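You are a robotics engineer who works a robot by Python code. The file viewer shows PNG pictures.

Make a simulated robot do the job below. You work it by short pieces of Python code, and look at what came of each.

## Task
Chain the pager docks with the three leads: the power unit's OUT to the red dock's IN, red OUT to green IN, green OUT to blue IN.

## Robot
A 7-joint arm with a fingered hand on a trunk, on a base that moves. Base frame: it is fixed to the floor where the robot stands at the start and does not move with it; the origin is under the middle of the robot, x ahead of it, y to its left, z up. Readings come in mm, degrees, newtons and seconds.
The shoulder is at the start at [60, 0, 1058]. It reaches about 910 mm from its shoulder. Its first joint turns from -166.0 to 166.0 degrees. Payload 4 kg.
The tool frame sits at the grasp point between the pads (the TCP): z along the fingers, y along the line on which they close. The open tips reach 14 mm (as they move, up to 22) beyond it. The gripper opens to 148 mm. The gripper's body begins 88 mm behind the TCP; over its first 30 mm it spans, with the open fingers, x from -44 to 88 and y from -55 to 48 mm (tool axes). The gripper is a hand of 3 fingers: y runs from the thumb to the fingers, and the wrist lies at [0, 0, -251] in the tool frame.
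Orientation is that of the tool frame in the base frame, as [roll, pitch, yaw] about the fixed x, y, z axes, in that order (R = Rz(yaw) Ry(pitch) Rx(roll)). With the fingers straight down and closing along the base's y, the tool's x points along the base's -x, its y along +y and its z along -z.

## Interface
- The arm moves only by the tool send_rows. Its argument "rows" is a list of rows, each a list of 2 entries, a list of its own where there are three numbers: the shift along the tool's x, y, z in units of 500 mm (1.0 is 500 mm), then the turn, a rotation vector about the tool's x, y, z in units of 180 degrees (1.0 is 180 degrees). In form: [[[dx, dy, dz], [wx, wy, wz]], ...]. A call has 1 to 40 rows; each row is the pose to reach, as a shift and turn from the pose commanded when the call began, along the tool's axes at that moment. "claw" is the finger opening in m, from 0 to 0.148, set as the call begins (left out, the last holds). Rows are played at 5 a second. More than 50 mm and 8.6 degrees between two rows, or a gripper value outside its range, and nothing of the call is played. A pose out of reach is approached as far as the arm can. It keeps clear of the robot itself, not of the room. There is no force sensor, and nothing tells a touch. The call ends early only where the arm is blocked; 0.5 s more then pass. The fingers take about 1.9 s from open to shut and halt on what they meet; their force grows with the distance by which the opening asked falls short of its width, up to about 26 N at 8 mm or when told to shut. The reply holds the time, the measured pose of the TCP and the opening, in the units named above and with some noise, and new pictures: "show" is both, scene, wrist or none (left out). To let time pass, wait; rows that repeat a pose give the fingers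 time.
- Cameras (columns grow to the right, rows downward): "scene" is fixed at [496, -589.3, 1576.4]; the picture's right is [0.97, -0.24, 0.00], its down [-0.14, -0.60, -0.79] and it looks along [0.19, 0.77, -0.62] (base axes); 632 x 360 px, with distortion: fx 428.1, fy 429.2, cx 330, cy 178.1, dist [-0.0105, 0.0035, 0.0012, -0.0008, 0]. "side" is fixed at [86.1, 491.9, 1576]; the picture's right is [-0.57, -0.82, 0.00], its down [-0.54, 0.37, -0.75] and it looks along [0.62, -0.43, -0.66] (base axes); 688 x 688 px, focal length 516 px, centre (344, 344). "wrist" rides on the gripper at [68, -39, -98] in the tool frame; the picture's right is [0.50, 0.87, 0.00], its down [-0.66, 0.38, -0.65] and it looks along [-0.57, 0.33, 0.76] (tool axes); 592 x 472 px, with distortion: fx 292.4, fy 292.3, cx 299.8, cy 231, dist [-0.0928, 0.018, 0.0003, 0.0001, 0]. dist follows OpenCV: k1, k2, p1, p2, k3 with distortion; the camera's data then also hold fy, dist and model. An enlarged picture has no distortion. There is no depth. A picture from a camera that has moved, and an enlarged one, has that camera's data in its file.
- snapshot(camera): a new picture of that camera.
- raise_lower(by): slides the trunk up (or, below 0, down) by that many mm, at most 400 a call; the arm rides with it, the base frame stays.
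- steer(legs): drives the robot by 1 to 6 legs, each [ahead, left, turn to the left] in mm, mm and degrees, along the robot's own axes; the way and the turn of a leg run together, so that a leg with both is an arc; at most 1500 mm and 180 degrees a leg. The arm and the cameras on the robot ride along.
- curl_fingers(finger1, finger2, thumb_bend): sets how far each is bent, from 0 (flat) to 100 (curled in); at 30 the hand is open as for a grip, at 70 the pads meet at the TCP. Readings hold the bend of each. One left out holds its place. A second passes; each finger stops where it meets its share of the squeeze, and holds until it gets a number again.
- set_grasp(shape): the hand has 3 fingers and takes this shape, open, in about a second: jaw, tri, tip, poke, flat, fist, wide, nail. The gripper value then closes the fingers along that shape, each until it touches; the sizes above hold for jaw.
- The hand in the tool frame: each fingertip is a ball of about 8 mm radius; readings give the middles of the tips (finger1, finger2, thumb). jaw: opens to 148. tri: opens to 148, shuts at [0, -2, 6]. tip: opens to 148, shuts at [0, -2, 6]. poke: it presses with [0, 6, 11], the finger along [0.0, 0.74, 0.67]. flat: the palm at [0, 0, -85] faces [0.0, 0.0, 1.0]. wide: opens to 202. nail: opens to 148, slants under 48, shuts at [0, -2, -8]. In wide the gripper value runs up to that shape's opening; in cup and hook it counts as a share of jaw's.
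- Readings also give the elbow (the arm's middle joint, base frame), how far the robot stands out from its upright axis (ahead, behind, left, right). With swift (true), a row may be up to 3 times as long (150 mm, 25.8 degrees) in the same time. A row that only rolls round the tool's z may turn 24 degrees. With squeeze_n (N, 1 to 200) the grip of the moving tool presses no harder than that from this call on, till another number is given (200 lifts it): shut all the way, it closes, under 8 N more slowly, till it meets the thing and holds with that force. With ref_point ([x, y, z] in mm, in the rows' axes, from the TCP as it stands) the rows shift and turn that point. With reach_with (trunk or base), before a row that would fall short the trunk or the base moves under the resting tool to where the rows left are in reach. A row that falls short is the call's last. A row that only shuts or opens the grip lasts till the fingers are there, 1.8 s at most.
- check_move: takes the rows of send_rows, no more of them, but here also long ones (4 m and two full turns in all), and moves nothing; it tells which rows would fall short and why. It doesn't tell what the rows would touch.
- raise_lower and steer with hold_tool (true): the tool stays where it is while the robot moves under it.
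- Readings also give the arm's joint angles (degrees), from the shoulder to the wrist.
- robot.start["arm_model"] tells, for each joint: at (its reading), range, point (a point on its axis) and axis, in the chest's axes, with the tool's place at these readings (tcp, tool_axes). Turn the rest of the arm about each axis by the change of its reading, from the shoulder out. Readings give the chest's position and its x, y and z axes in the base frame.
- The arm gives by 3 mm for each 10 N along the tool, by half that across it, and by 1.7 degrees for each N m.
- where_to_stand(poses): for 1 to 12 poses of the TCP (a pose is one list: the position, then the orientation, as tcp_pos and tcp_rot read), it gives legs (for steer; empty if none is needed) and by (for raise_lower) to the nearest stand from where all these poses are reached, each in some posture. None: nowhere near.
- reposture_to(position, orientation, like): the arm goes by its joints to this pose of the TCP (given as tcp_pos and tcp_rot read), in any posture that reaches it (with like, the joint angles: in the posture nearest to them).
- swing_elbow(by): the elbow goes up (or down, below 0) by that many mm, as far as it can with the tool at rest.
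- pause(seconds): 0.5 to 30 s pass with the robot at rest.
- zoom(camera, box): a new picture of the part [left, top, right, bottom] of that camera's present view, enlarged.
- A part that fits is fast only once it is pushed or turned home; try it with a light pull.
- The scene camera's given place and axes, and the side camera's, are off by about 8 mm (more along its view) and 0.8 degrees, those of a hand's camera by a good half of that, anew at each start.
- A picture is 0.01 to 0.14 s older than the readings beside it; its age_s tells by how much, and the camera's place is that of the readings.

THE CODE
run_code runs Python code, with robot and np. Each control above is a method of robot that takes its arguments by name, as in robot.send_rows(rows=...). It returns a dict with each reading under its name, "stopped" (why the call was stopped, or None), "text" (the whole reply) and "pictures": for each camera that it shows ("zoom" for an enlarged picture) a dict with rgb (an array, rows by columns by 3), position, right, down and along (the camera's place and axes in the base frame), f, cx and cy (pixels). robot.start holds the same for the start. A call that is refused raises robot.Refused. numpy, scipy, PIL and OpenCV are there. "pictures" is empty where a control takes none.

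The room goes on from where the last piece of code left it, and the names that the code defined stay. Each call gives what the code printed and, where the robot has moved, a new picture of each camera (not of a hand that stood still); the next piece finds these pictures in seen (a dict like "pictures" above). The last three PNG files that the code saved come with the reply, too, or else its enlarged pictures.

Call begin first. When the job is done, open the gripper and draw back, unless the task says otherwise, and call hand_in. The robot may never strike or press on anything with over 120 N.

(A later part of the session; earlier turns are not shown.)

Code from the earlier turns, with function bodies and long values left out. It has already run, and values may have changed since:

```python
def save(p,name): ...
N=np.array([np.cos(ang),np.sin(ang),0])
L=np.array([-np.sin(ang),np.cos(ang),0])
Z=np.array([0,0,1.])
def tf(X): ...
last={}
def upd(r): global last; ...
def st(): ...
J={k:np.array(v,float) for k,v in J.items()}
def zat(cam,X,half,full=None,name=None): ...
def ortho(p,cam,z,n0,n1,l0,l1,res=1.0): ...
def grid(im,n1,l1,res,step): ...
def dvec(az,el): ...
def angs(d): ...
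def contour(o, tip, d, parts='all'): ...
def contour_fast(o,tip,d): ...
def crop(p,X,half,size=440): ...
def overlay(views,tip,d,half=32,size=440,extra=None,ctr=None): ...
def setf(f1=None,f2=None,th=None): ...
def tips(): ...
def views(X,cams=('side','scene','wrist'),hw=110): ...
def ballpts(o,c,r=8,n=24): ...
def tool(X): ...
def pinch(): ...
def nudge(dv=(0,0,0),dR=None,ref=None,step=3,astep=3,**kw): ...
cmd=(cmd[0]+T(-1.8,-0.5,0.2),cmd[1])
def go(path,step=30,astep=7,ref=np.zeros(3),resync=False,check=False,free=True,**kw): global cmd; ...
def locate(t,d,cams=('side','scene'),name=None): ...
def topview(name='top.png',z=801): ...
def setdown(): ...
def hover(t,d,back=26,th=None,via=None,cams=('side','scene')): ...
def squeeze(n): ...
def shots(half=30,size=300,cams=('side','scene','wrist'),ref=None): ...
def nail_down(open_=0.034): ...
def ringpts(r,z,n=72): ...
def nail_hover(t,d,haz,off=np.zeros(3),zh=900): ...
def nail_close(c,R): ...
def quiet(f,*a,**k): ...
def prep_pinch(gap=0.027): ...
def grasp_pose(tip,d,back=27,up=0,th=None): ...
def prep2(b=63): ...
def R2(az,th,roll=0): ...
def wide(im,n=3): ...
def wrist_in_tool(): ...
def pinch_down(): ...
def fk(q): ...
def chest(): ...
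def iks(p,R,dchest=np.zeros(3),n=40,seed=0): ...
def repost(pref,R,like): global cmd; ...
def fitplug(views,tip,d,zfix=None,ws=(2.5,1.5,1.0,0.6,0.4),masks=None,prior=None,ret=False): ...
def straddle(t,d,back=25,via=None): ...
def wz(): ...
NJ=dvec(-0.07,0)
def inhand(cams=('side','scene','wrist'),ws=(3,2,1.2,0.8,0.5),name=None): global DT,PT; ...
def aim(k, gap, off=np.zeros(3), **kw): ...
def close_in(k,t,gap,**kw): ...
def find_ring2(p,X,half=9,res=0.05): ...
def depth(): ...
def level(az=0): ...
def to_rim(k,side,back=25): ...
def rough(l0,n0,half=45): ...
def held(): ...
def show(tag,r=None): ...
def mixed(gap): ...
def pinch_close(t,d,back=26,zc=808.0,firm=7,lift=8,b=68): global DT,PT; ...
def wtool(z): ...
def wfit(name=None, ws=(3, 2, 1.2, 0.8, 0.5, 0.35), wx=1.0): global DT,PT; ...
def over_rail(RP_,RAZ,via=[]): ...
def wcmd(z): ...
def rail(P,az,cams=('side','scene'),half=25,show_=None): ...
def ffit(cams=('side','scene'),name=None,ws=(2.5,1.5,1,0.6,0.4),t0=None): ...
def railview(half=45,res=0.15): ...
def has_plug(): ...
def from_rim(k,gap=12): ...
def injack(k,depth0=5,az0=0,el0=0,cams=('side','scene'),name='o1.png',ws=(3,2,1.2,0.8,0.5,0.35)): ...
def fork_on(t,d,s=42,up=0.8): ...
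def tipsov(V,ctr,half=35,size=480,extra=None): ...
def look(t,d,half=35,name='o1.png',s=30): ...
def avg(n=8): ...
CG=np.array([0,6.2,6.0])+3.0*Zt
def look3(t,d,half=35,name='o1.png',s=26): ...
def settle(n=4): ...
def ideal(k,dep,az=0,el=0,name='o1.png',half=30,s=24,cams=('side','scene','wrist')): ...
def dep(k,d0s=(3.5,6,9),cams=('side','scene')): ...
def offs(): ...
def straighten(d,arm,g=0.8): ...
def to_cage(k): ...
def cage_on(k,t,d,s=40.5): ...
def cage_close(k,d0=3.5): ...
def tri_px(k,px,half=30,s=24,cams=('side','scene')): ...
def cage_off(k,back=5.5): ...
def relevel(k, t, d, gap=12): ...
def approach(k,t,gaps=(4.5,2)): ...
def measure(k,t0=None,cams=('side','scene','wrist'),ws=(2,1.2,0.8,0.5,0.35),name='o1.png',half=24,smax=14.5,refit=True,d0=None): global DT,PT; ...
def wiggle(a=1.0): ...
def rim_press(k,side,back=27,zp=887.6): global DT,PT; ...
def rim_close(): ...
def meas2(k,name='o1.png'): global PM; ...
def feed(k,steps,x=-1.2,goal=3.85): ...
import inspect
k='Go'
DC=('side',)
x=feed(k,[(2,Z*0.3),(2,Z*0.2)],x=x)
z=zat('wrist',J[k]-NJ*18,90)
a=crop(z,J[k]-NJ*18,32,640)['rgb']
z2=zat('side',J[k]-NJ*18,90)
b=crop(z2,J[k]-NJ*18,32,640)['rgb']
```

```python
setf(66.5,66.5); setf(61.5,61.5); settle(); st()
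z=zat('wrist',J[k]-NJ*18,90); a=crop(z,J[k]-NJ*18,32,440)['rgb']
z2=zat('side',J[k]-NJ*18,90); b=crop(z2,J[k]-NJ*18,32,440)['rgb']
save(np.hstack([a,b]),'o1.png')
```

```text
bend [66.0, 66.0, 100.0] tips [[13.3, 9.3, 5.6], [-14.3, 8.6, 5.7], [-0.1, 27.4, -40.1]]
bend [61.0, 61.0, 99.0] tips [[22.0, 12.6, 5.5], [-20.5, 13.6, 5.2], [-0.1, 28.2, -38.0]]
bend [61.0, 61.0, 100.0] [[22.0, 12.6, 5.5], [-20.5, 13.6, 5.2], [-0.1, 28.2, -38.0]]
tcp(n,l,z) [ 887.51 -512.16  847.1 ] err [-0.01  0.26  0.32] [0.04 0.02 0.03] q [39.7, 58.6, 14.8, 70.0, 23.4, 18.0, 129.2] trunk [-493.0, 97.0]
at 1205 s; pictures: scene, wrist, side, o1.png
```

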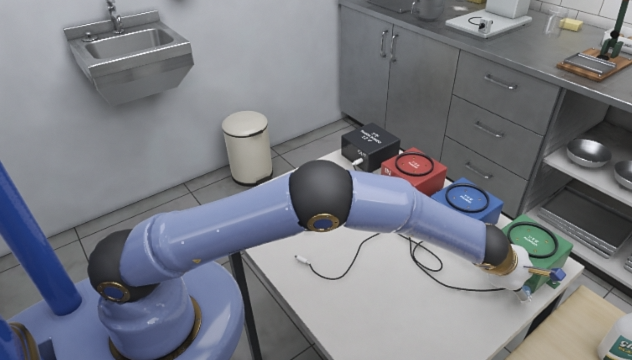

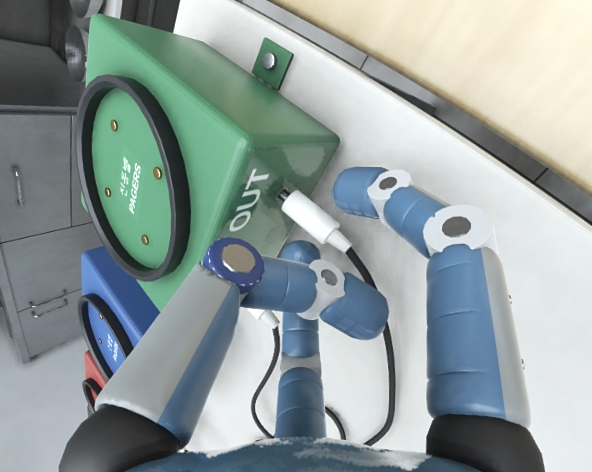

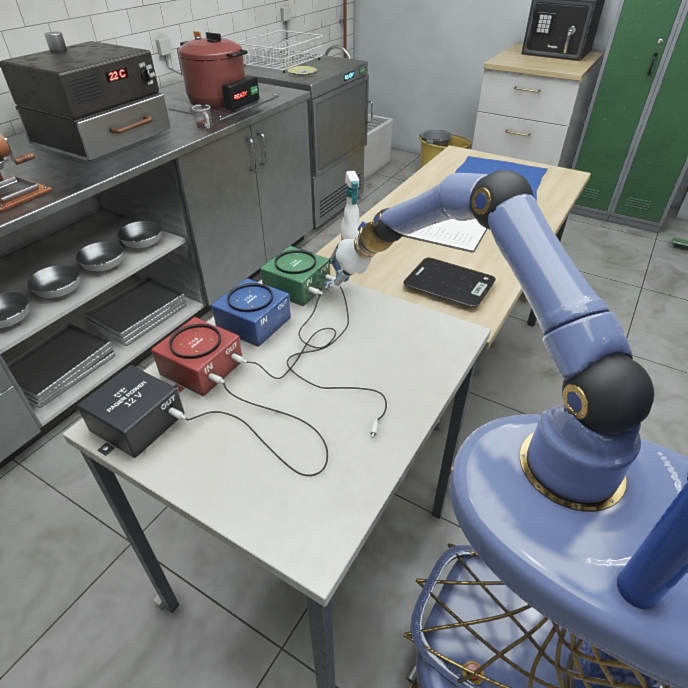

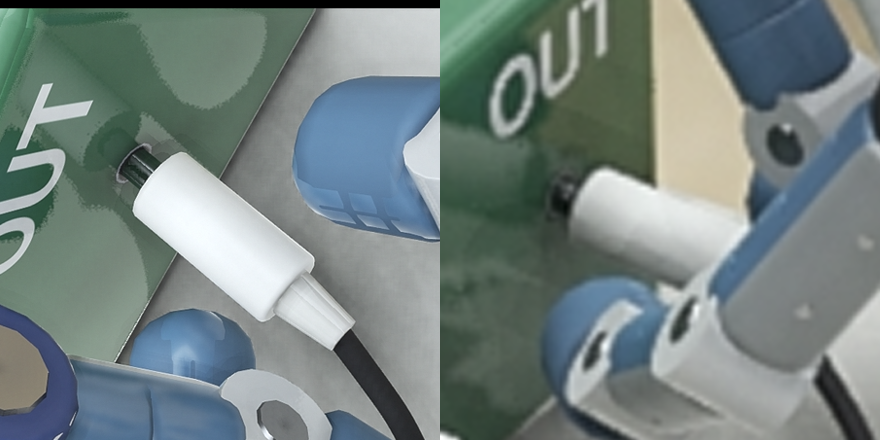

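```python
print(dep(k,(3,4),cams=DC))
if to_cage(k):
    t,d,im=injack(k,3.5,0,4)
    print(dep(k,(3,4),cams=('side','scene')))
```

```text
Go depth fits [3.49, 3.5]
[3.49, 3.5]
every row is in reach
fingertips at the last pose, as now bent (base frame): [[973.0, -153.0, 884.0], [956.0, -113.0, 884.0], [922.0, -151.0, 889.0]]
tcp(n,l,z) [ 827.6  -513.73  899.1 ] err [ 0.71 -0.43  0.69] [-0.21  0.21 -0.21] q [82.6, 73.6, 64.7, 96.7, 8.3, -6.1, 99.3] trunk [-493.0, 97.0]
bend [62.0, 62.0, 60.0] [[20.3, 11.8, 6.1], [-20.4, 10.8, 6.6], [-0.5, -27.2, 6.2]]
Go depth 3.81 az,el [-1.1  5. ] axis at the face [-0.   -0.02  0.  ]
Go depth fits [3.84, 3.85]
[3.84, 3.85]
at 1215 s; pictures: scene, wrist, side, o1.png
```

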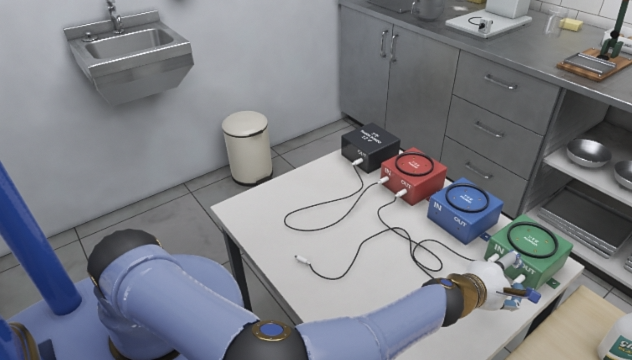

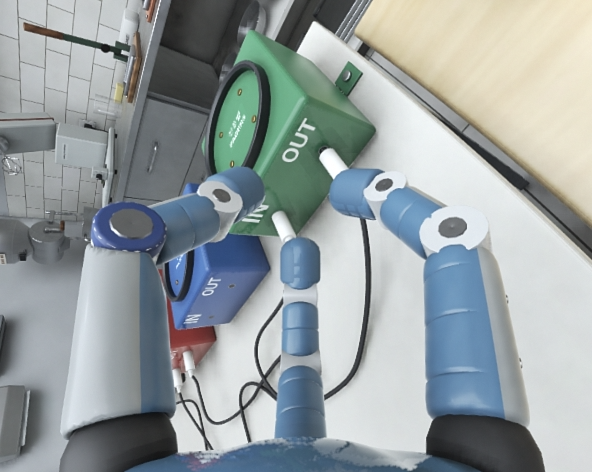

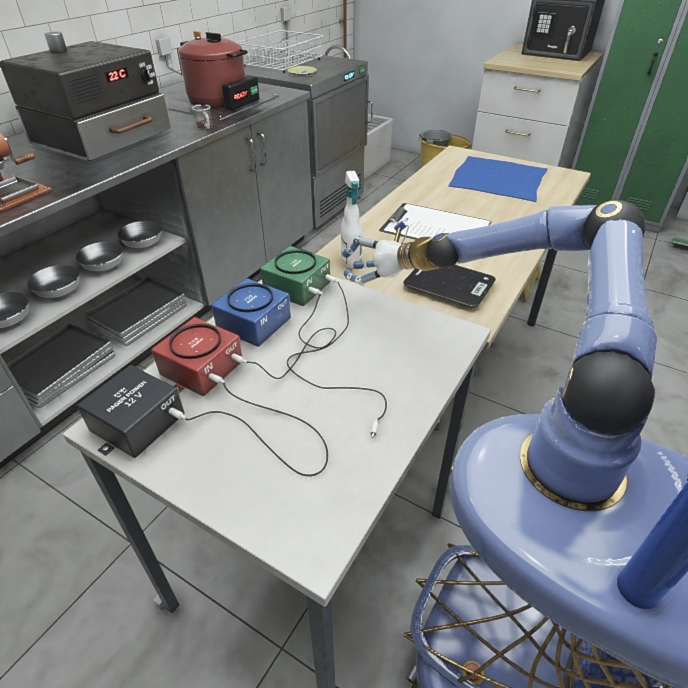

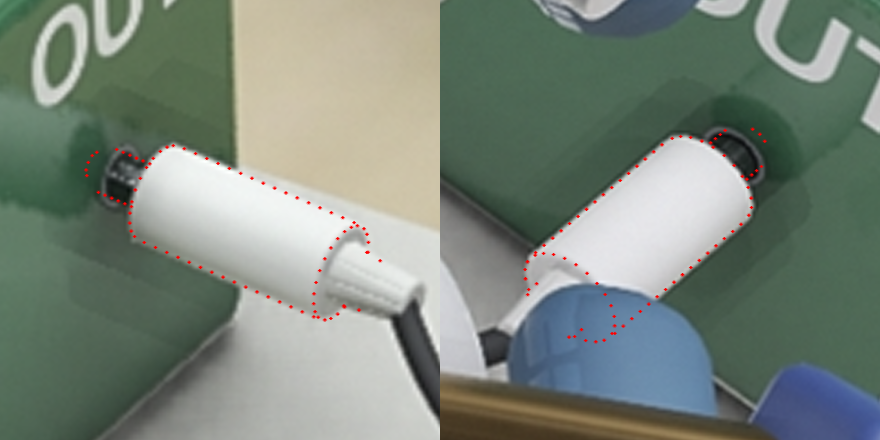

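```python
print('elbow',tf(np.array(last['elbow'])))
cage_on(k,t,d,s=40)
print('elbow',tf(np.array(last['elbow'])))
ideal(k,3.8,el=5,name='o2.png')
cage_close(k,3.9)
```

```text
elbow [ 302.63 -511.95 1136.6 ]
every row is in reach
fingertips at the last pose, as now bent (base frame): [[1009.0, -134.0, 825.0], [993.0, -97.0, 826.0], [1016.0, -109.0, 860.0]]
tcp(n,l,z) [ 867.51 -512.34  838.8 ] err [0.42 0.11 0.41] [ 0.14 -0.07 -0.07] q [75.8, 84.0, 64.0, 85.9, 5.5, -5.6, 95.9] trunk [-493.0, 97.0]
elbow [ 343.83 -507.2  1077.5 ]
bend [68.0, 68.0, 66.0] [[10.0, 5.7, 6.2], [-10.5, 6.3, 6.4], [0.1, -15.2, 6.6]]
bend [67.0, 69.0, 68.0] [[11.8, 4.7, 7.0], [-9.1, 5.5, 5.8], [0.4, -12.3, 5.8]]
tcp(n,l,z) [ 868.98 -512.23  841.5 ] err [1.64 0.88 0.05] [ 0.2 -0.1 -0.1] q [75.7, 83.7, 63.9, 85.8, 5.8, -5.5, 96.1] trunk [-493.0, 97.0]
at 1227 s; pictures: scene, wrist, side, o2.png, o1.png
```

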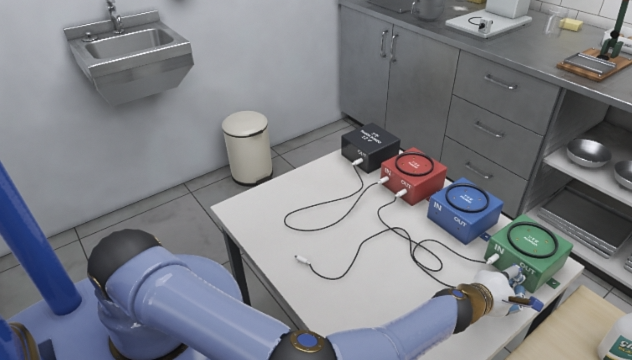

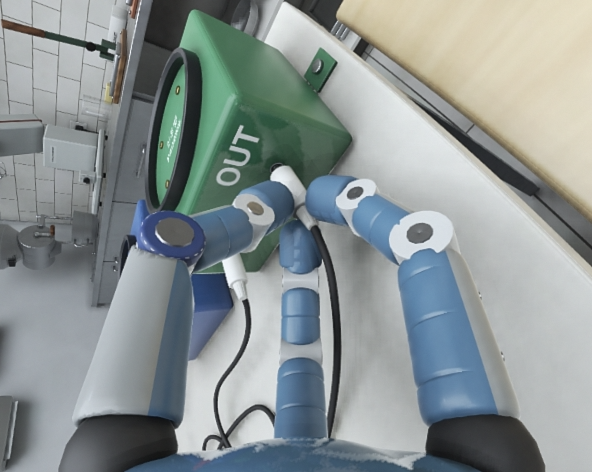

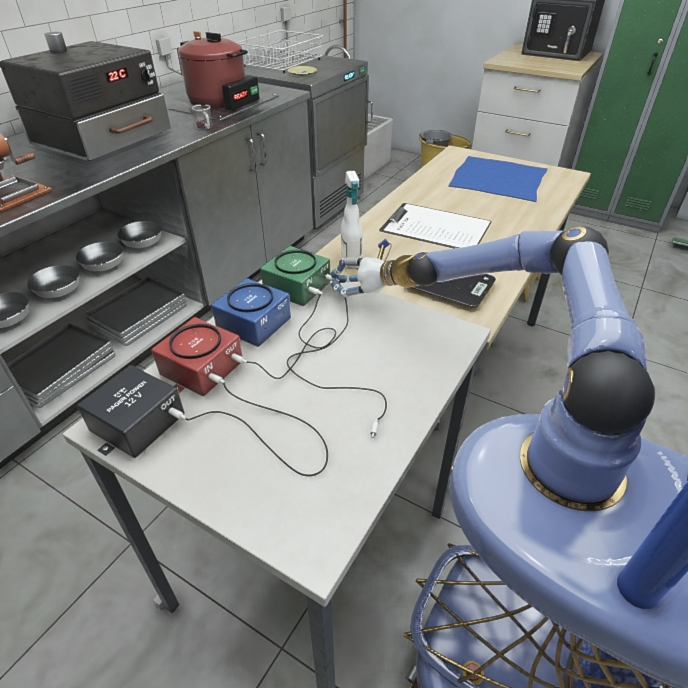

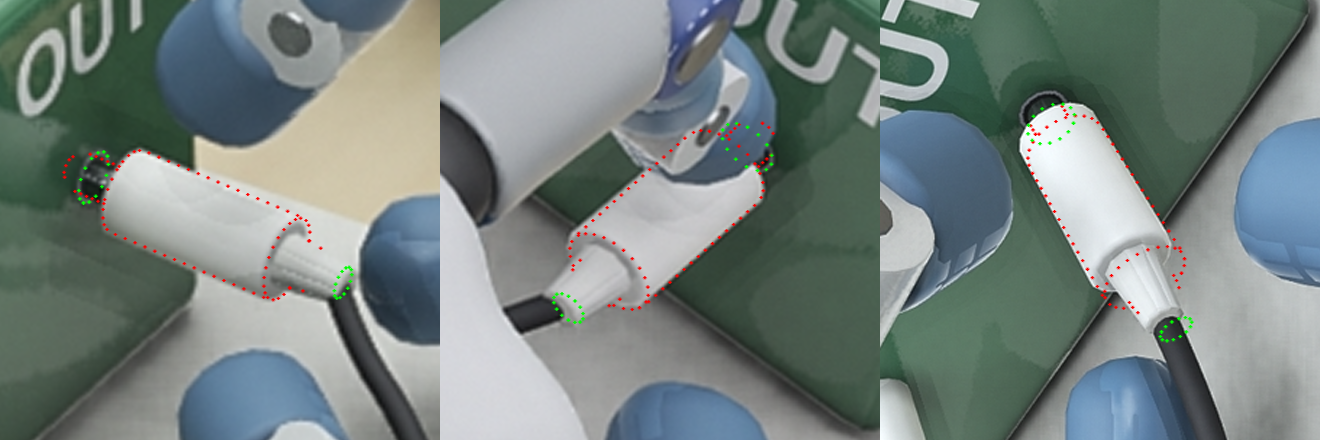

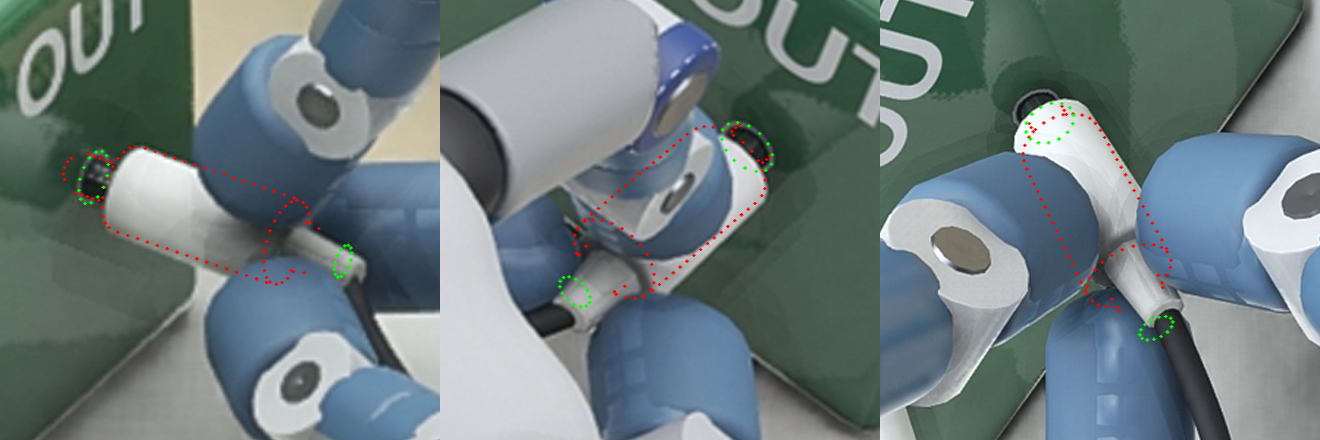

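```python
tri_px(k,[(358,270),(570,315)])
nudge(Z*2.4+N*1+L*0.8,ref=CG,free=False,step=1.2,squeeze_n=26); setf(70,70,69.2); st()
print(dep(k,(3.5,4.5),cams=DC)); ideal(k,3.9)
```

```text
relative to the jack [-42.02  -1.25  -1.84] miss [0.33, 0.33]
bend [69.0, 67.0, 69.0] tips [[6.1, 5.5, 6.3], [-10.5, 2.9, 8.0], [-0.3, -8.3, 5.4]]
tcp(n,l,z) [ 867.59 -511.18  844.5 ] err [-0.75  1.13  0.65] [ 0.2 -0.   0. ] q [75.7, 83.1, 63.8, 86.1, 6.1, -5.5, 96.2] trunk [-493.0, 97.0]
Go depth fits [5.29, 5.28]
[5.29, 5.28]
at 1229 s; pictures: scene, wrist, side, o1.png
```

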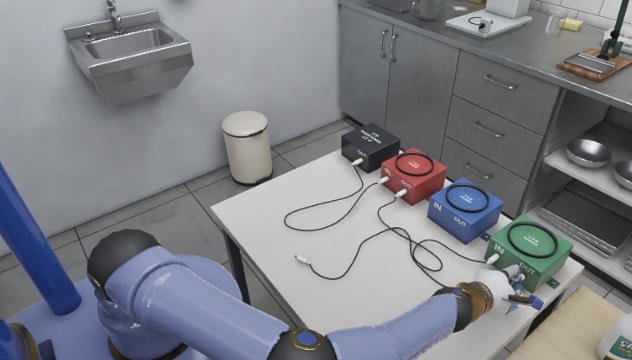

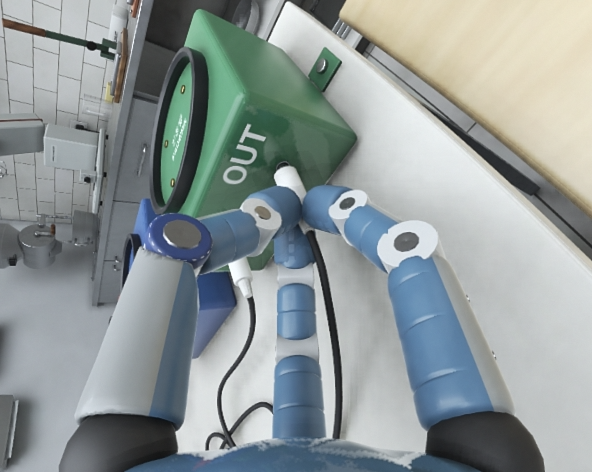

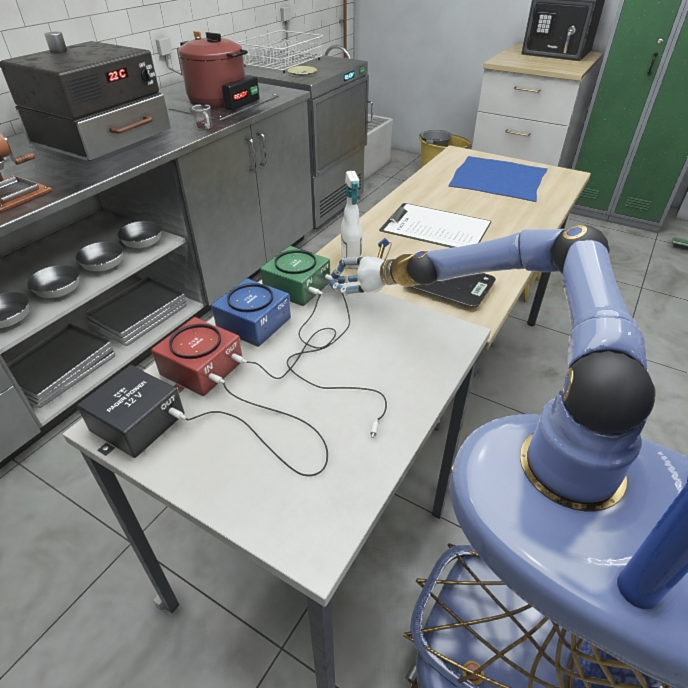

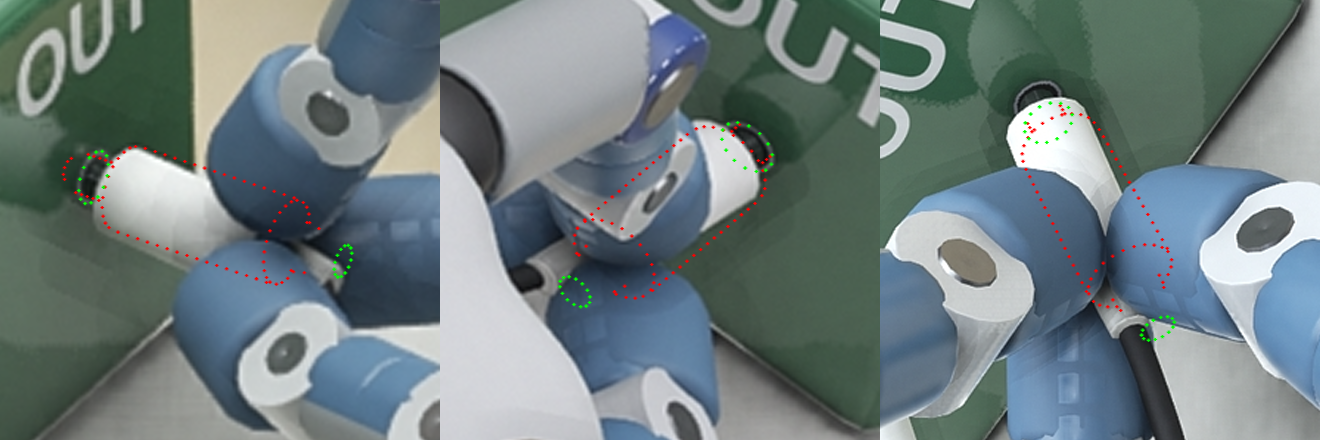

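```python
X=tri_px(k,[(329,281),(541,273)])
print([tf(cmd[0]+cmd[1]@np.array(x)-J[k]) for x in last['fingertips']])
print(tf(cmd[0]+cmd[1]@CG-J[k]))
```

```text
relative to the jack [-40.86   4.72  -0.24] miss [0.01, 0.01]
[array([-34.03,  -5.26,  -0.09]), array([-31.39,  11.34,   1.55]), array([-29.02,   1.14,  12.8 ])]
[-34.6    0.84   2.4 ]
at 1229 s; pictures: 3384_zoom.png, 3386_zoom.png
```

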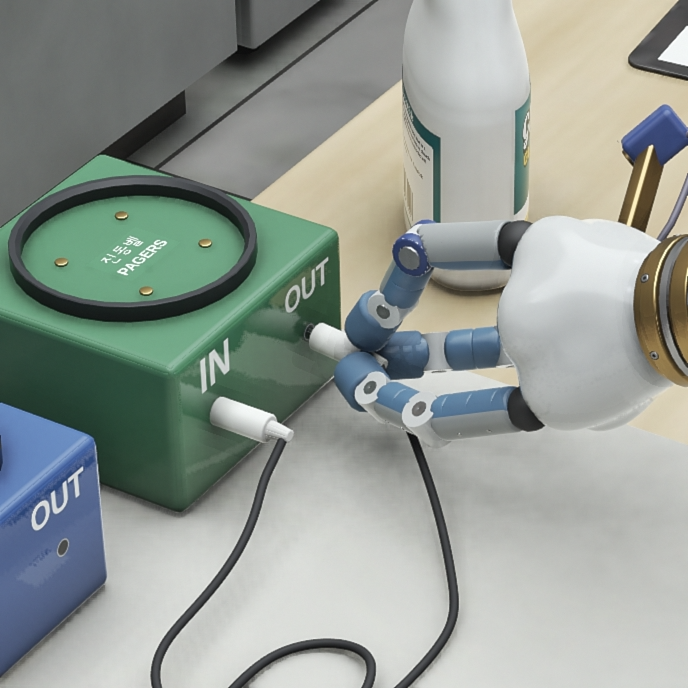

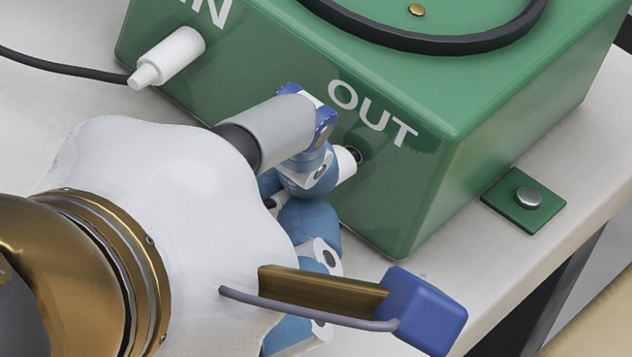

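```python
nudge(-L*3.5+N*1.5,ref=CG,free=False,step=1.2); upd(robot.pause(seconds=0.5)); st(); print(last['bend'],last['fingertips'])
print(dep(k,(3.5,4.5),cams=DC)); ideal(k,4.2)
```

```text
tcp(n,l,z) [ 866.37 -517.86  843.5 ] err [-3.47 -2.05 -0.35] [-0.4 -0.1  0.2] q [75.6, 83.2, 63.7, 85.2, 5.8, -4.9, 95.8] trunk [-493.0, 97.0]
[68.0, 66.0, 68.0] [[6.5, 4.8, 7.6], [-11.4, 5.8, 9.1], [-0.2, -7.6, 4.2]]
Go depth fits [4.43, 4.41]
[4.43, 4.41]
at 1231 s; pictures: scene, wrist, side, o1.png
```

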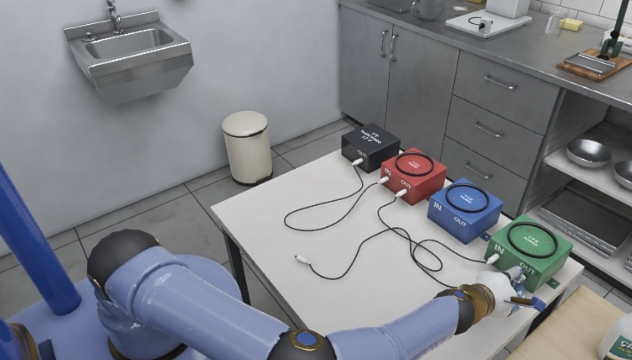

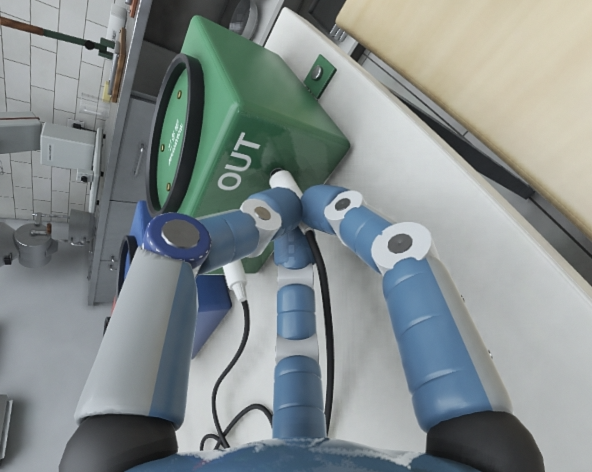

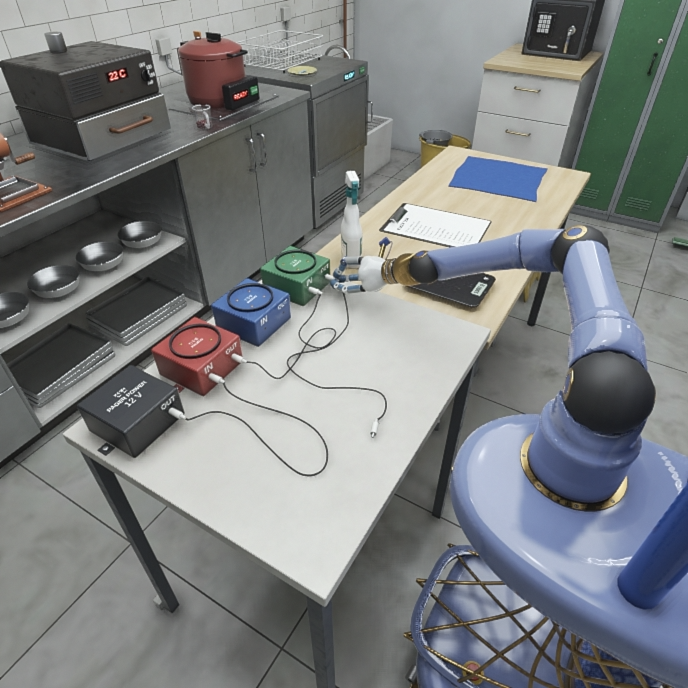

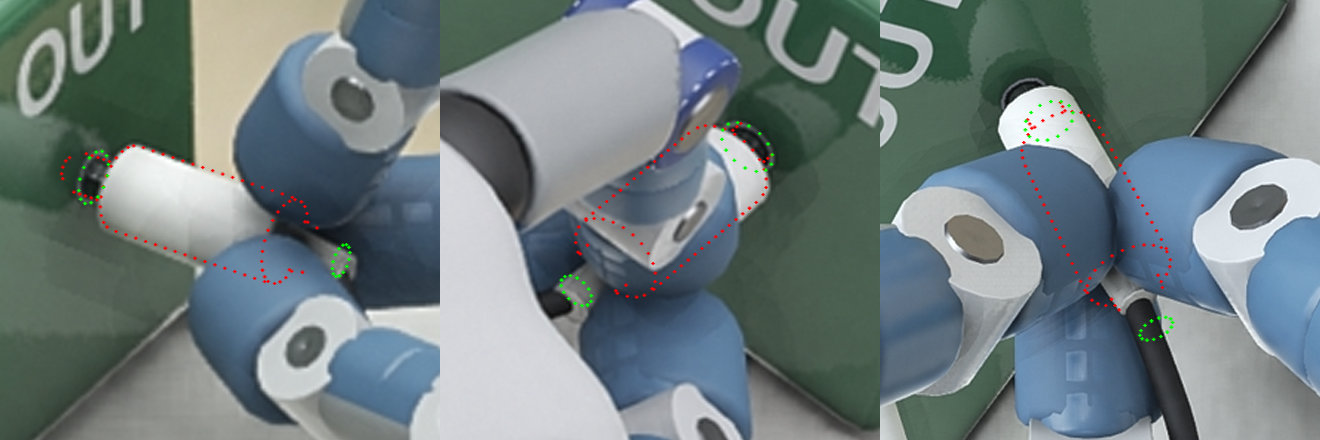

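```python
X=tri_px(k,[(347,266),(572,303)])
nudge(N*4+Z*0.7+L*0.5,ref=CG,free=False,step=1.3); upd(robot.pause(seconds=0.5)); st(); wiggle(0.6)
o=dep(k,(4.5,6.5,8.5),cams=DC); ideal(k,o[1])
```

```text
relative to the jack [-40.74  -0.46  -1.13] miss [0.29, 0.29]
off by [-5.67  0.26  0.45] 0.4 None
tcp(n,l,z) [ 868.17 -515.04  845.5 ] err [-5.67  0.26  0.95] [-0.4  0.1  0.3] q [75.3, 82.9, 63.6, 85.1, 6.1, -4.8, 95.9] trunk [-493.0, 97.0]
tcp(n,l,z) [ 869.42 -513.96  844.1 ] err [-4.42  1.35 -0.45] [-0.4  0.1  0.4] q [75.2, 83.0, 63.6, 85.0, 6.1, -4.6, 95.8] trunk [-493.0, 97.0]
[69.0, 70.0, 69.0] [[8.9, 3.8, 5.4], [-8.9, -0.3, 6.0], [0.4, -10.9, 6.1]]
Go depth fits [5.4, 5.42, 5.42]
at 1234 s; pictures: scene, wrist, side, o1.png
```

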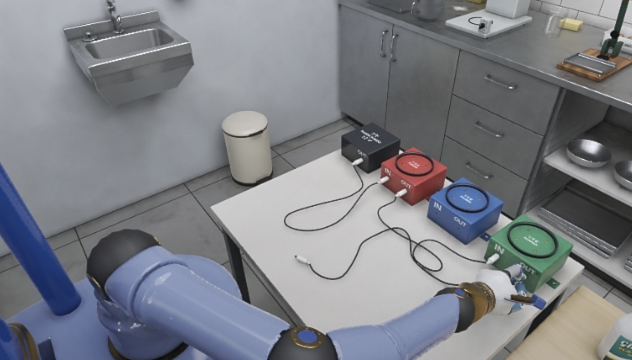

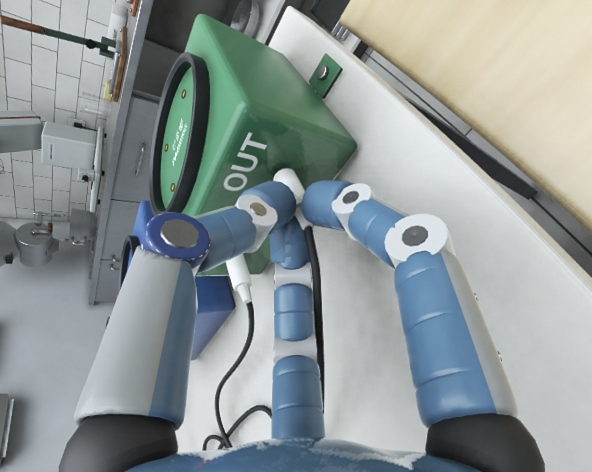

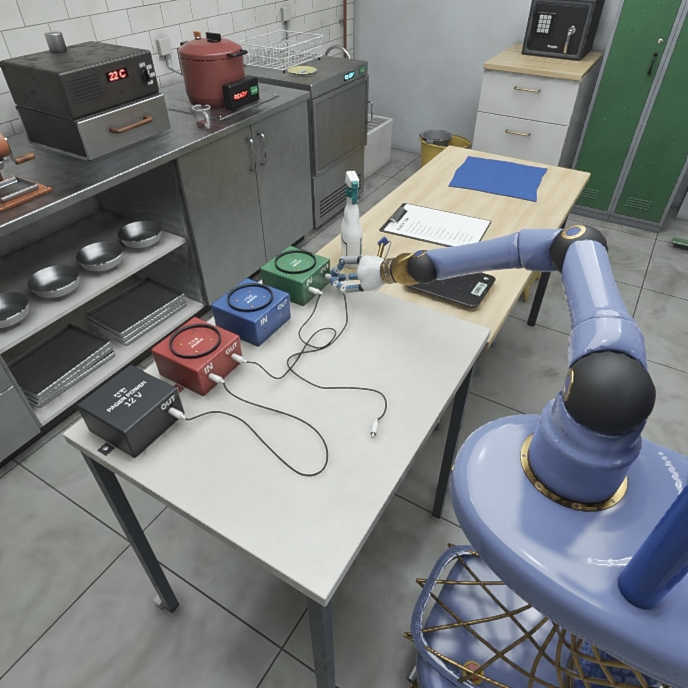

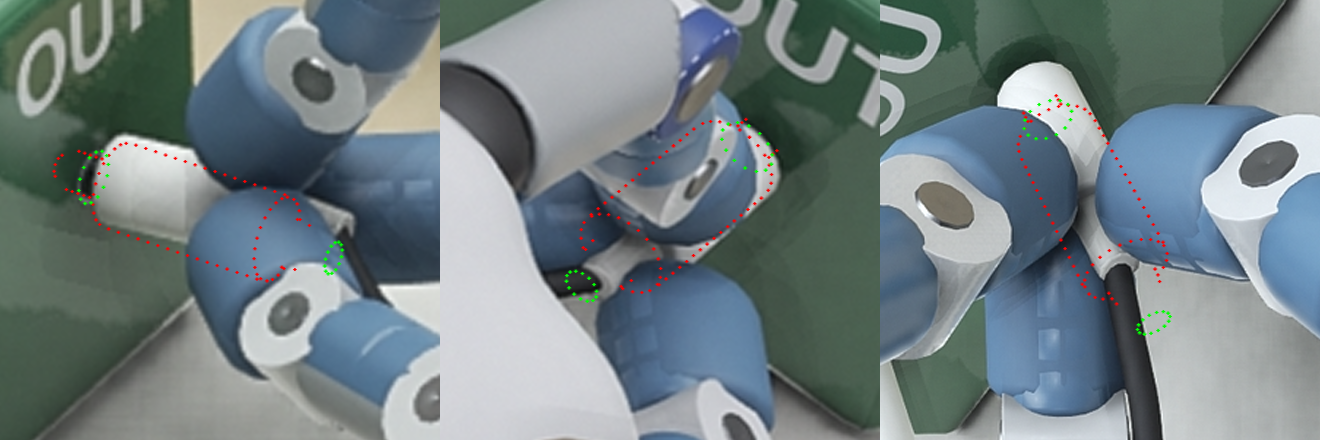

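```python
X=tri_px(k,[(347,222),(600,283)])
e=tf(X-J[k]); print([tf(cmd[0]+cmd[1]@np.array(x)-J[k]) for x in last['fingertips']]); print(tf(cmd[0]+cmd[1]@CG-J[k]))
nudge(-Z*np.clip(e[2]*0.55,-3,3)-L*np.clip(e[1]*0.4,-2,2),ref=CG,free=False,step=1.0); upd(robot.pause(seconds=0.5)); st(); print(last['bend'],last['fingertips'])
o=dep(k,(4.5,6.5,8.5),cams=DC); ideal(k,o[1])
```

```text
relative to the jack [-39.65  -2.47   4.38] miss [0.38, 0.38]
[array([-28.63, -11.06,   2.53]), array([-26.35,   6.74,   5.99]), array([-21.78,  -2.56,  15.56])]
[-29.1   -2.16   3.1 ]
tcp(n,l,z) [ 871.36 -513.29  841.6 ] err [-2.48  1.03 -0.54] [-0.5 -0.3  0.3] q [75.0, 83.6, 63.8, 84.6, 5.9, -4.8, 95.5] trunk [-493.0, 97.0]
[69.0, 70.0, 69.0] [[8.9, 3.8, 5.4], [-8.6, -1.1, 6.8], [0.4, -11.8, 6.3]]
Go depth fits [7.92, 7.92, 7.92]
at 1235 s; pictures: scene, wrist, side, o1.png
```

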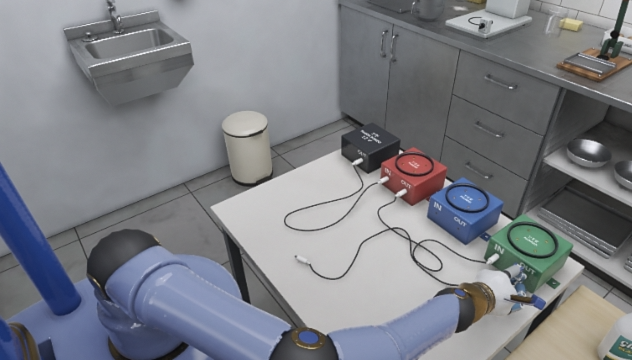

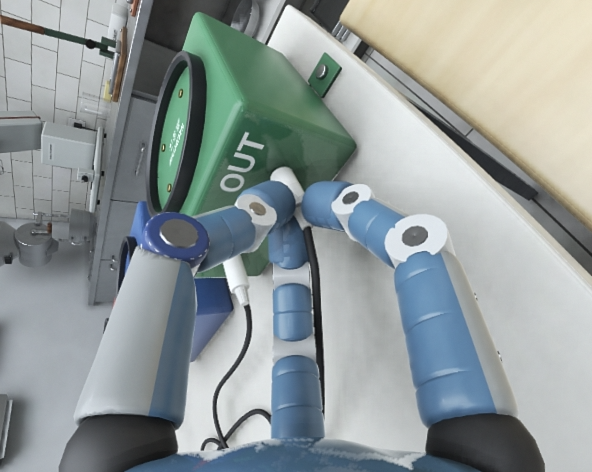

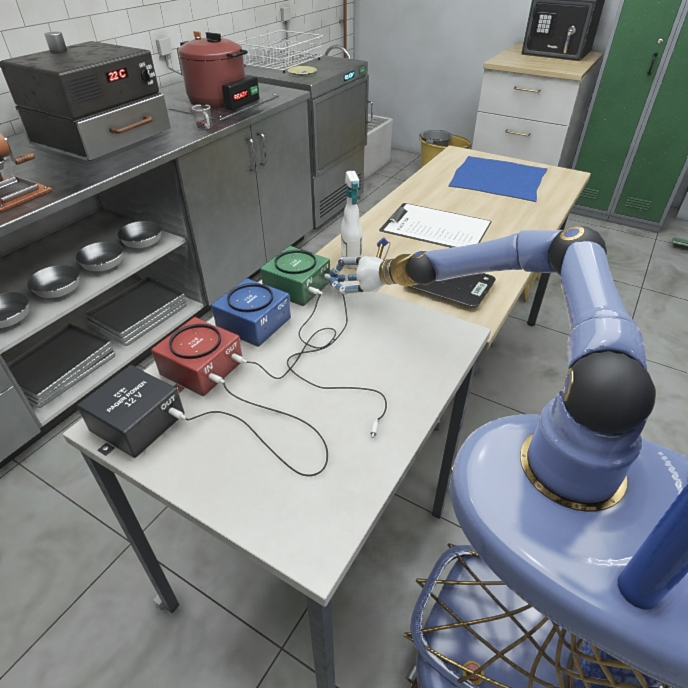

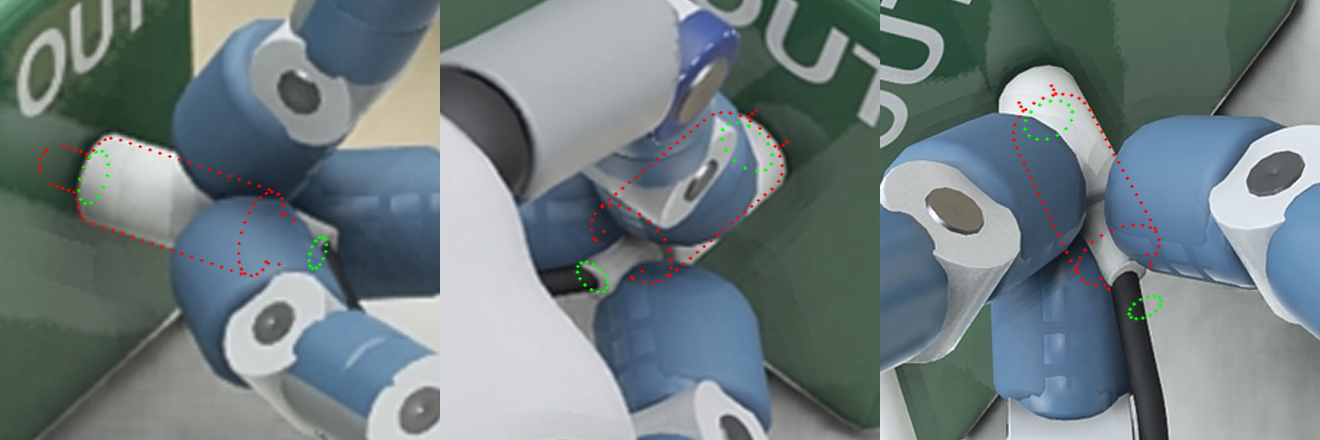

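```python
X=tri_px(k,[(331,238),(597,280)]); e=tf(X-J[k])
nudge(-Z*np.clip(e[2]*0.7,-2,2)-L*np.clip(e[1]*0.5,-1,1),ref=CG,free=False,step=1.0)
nudge(N*3.5,ref=CG,free=False,step=1.3); upd(robot.pause(seconds=0.5)); st(); print(last['bend'],last['fingertips'])
o=dep(k,(7.5,8.5,9.3),cams=DC); ideal(k,o[1])
```

```text
relative to the jack [-37.68  -1.24   2.01] miss [0.18, 0.18]
tcp(n,l,z) [ 873.5  -513.15  843.  ] err [-3.84  0.55  2.27] [-0.5 -0.1  0.4] q [74.7, 83.7, 63.7, 84.2, 6.0, -4.7, 95.5] trunk [-493.0, 97.0]
[69.0, 70.0, 69.0] [[8.0, 4.3, 6.2], [-8.6, -1.1, 6.8], [0.4, -11.8, 6.3]]
Go depth fits [7.39, 8.56, 9.3]
at 1237 s; pictures: scene, wrist, side, o1.png
```

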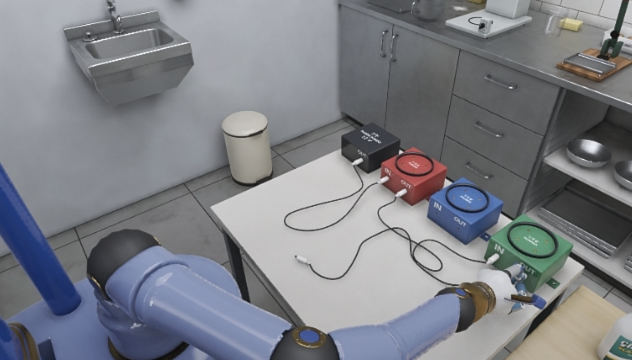

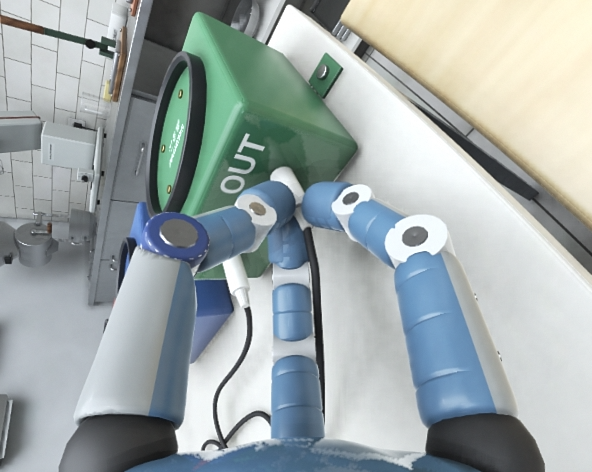

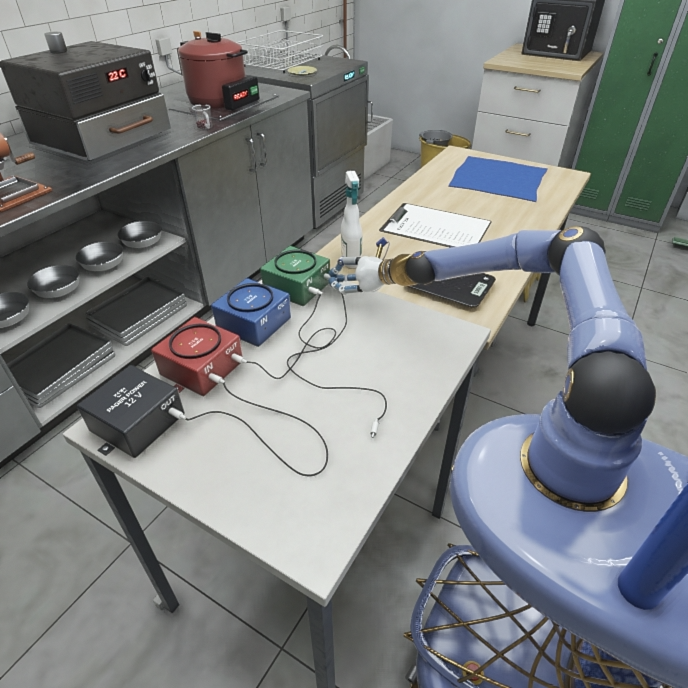

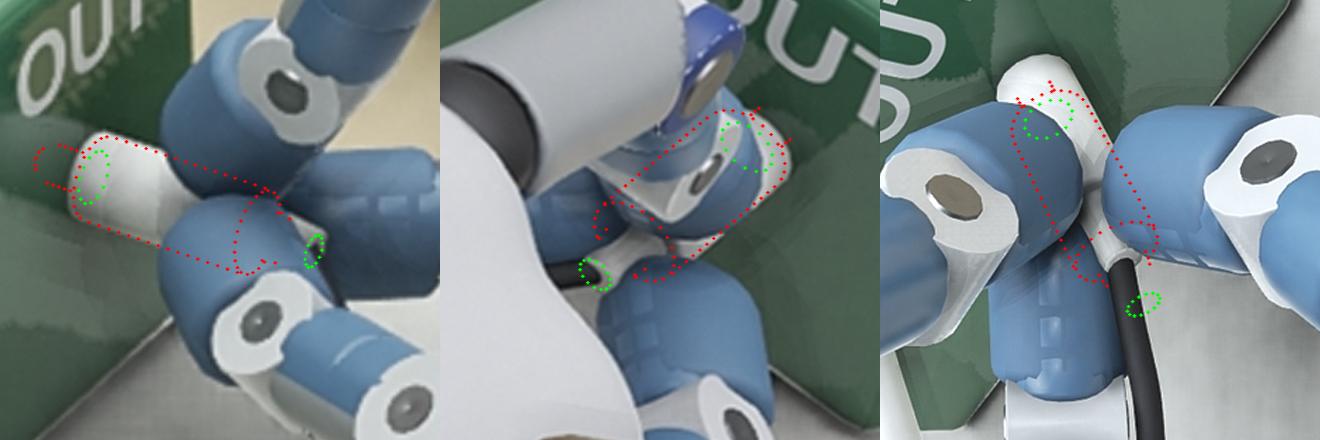

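```python
nudge(-Z*1.0+N*1.5+L*0.2,ref=CG,free=False,step=1.0); upd(robot.pause(seconds=0.5)); st(); wiggle(0.5)
ideal(k,9.4,name='o2.png')
cage_off(k,back=5)
```

```text
off by [-6.88 -0.17  2.17] 0.6 None
tcp(n,l,z) [ 873.06 -513.39  842.6 ] err [-5.78  0.11  2.87] [-0.5 -0.2  0.3] q [74.6, 83.7, 63.7, 84.0, 6.0, -4.8, 95.5] trunk [-493.0, 97.0]
off by [-5.92  0.28  2.67] 0.6 None
tcp(n,l,z) [ 872.92 -513.22  842.4 ] err [-5.92  0.28  2.67] [-0.5 -0.2  0.2] q [74.6, 83.8, 63.7, 84.2, 6.0, -4.9, 95.4] trunk [-493.0, 97.0]
[68.0, 70.0, 70.0] [[7.8, 5.0, 8.4], [-9.6, 0.3, 6.2], [0.2, -10.3, 7.1]]
tcp(n,l,z) [ 871.82 -513.49  841.3 ] err [-2.03  0.01  1.57] [-0.6 -0.3  0.2] q [75.0, 84.0, 63.9, 84.6, 5.8, -5.2, 95.2] trunk [-493.0, 97.0]
bend [61.0, 61.0, 60.0] [[21.6, 11.1, 6.4], [-21.4, 12.4, 5.9], [0.2, -27.1, 6.4]]
tcp(n,l,z) [ 793.09 -513.8   918.4 ] err [-0.57 -0.22 -1.  ] [-0.35 -0.14  0.14] q [88.9, 70.9, 67.2, 103.2, 10.3, -6.1, 97.0] trunk [-493.0, 97.0]
Go depth 8.97 az,el [0.9 2.9] axis at the face [-0.   -0.13 -0.01]
at 1245 s; pictures: scene, wrist, side, o2.png, o1.png
```

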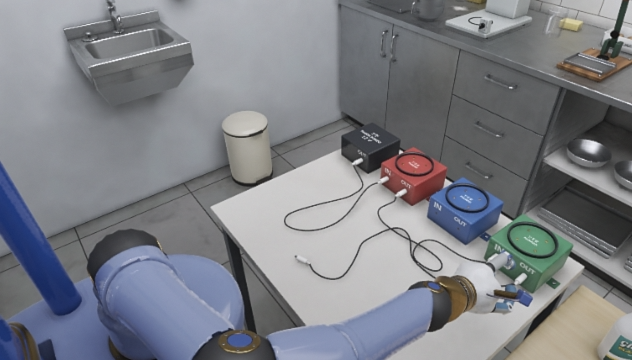

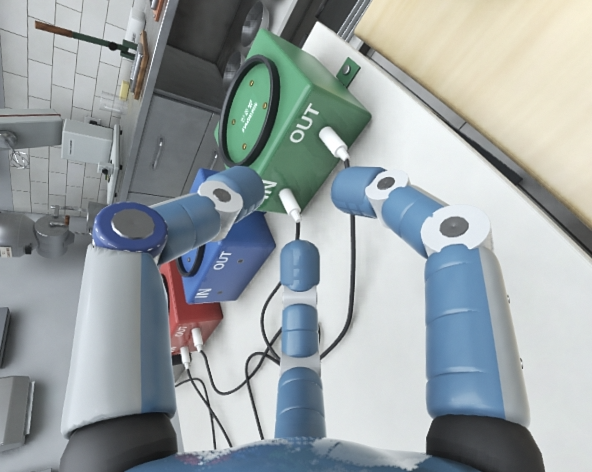

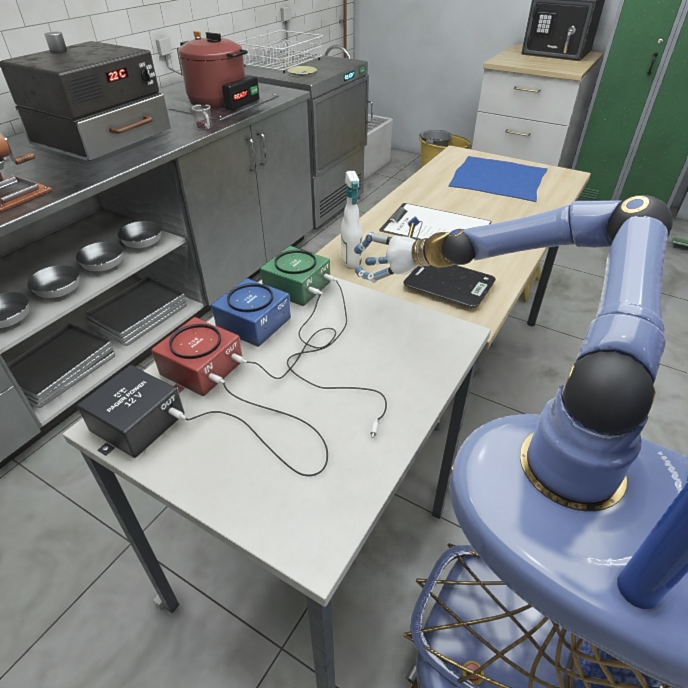

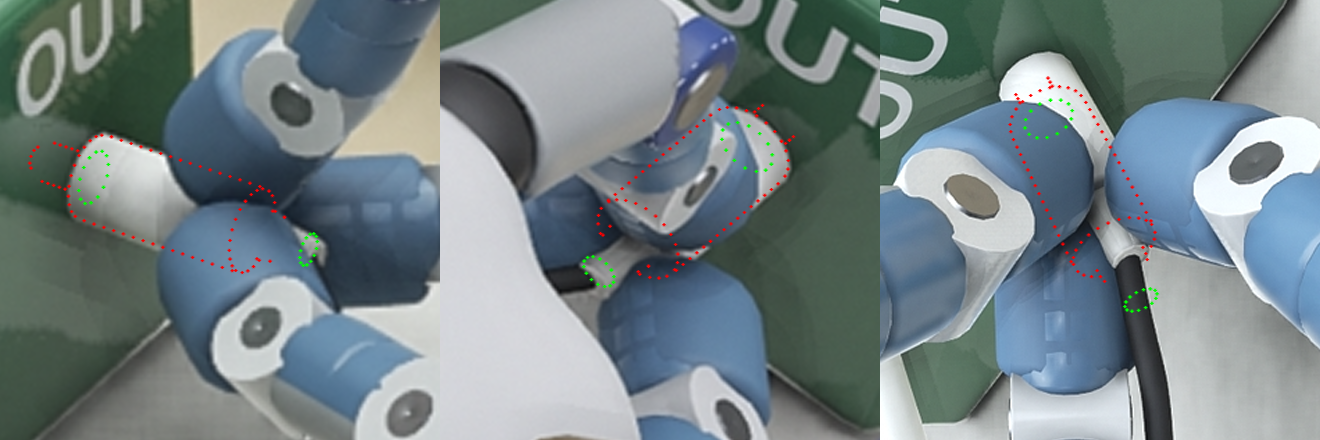

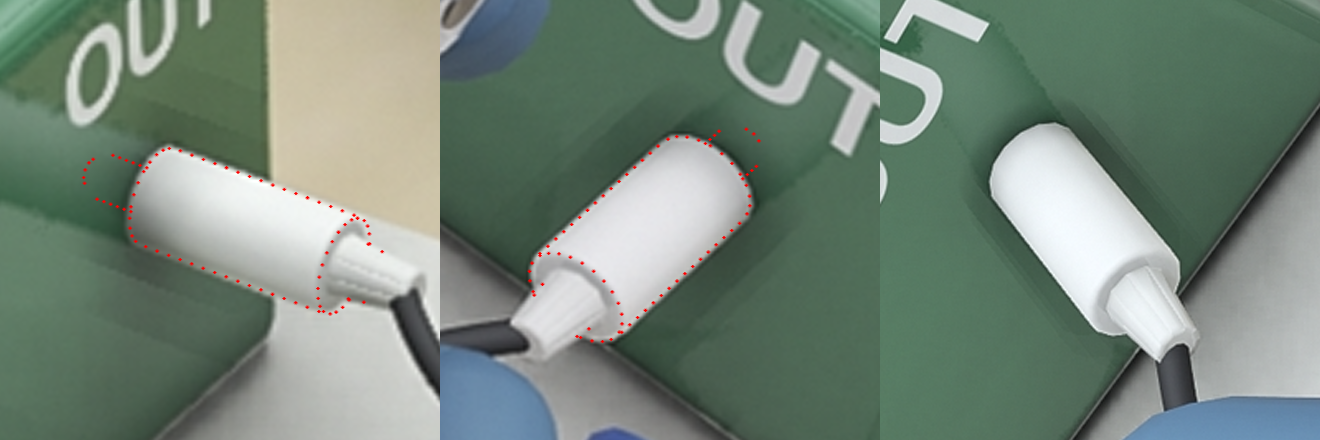

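```python
ims=[]
for kk in ['Po','Ri','Ro','Gi','Go']:
    t,d,im=injack(kk,9.3,0,1,name=None); ims.append(im)
save(np.vstack([np.hstack(ims[:2]),np.hstack(ims[2:4]),np.hstack([ims[4],ims[4]*0])]),'o1.png')
```

```text
Po depth 9.27 az,el [ 0.8 -0.4] axis at the face [0.   0.03 0.09]
Ri depth 9.21 az,el [ 0.3 -0.2] axis at the face [0.   0.01 0.04]
Ro depth 9.56 az,el [-0.7  0.9] axis at the face [-0.   -0.01  0.07]
Gi depth 9.37 az,el [ 0.1 -0.8] axis at the face [0.   0.08 0.05]
Go depth 8.94 az,el [1.  2.8] axis at the face [-0.   -0.11 -0.02]
at 1245 s; pictures: o1.png
```

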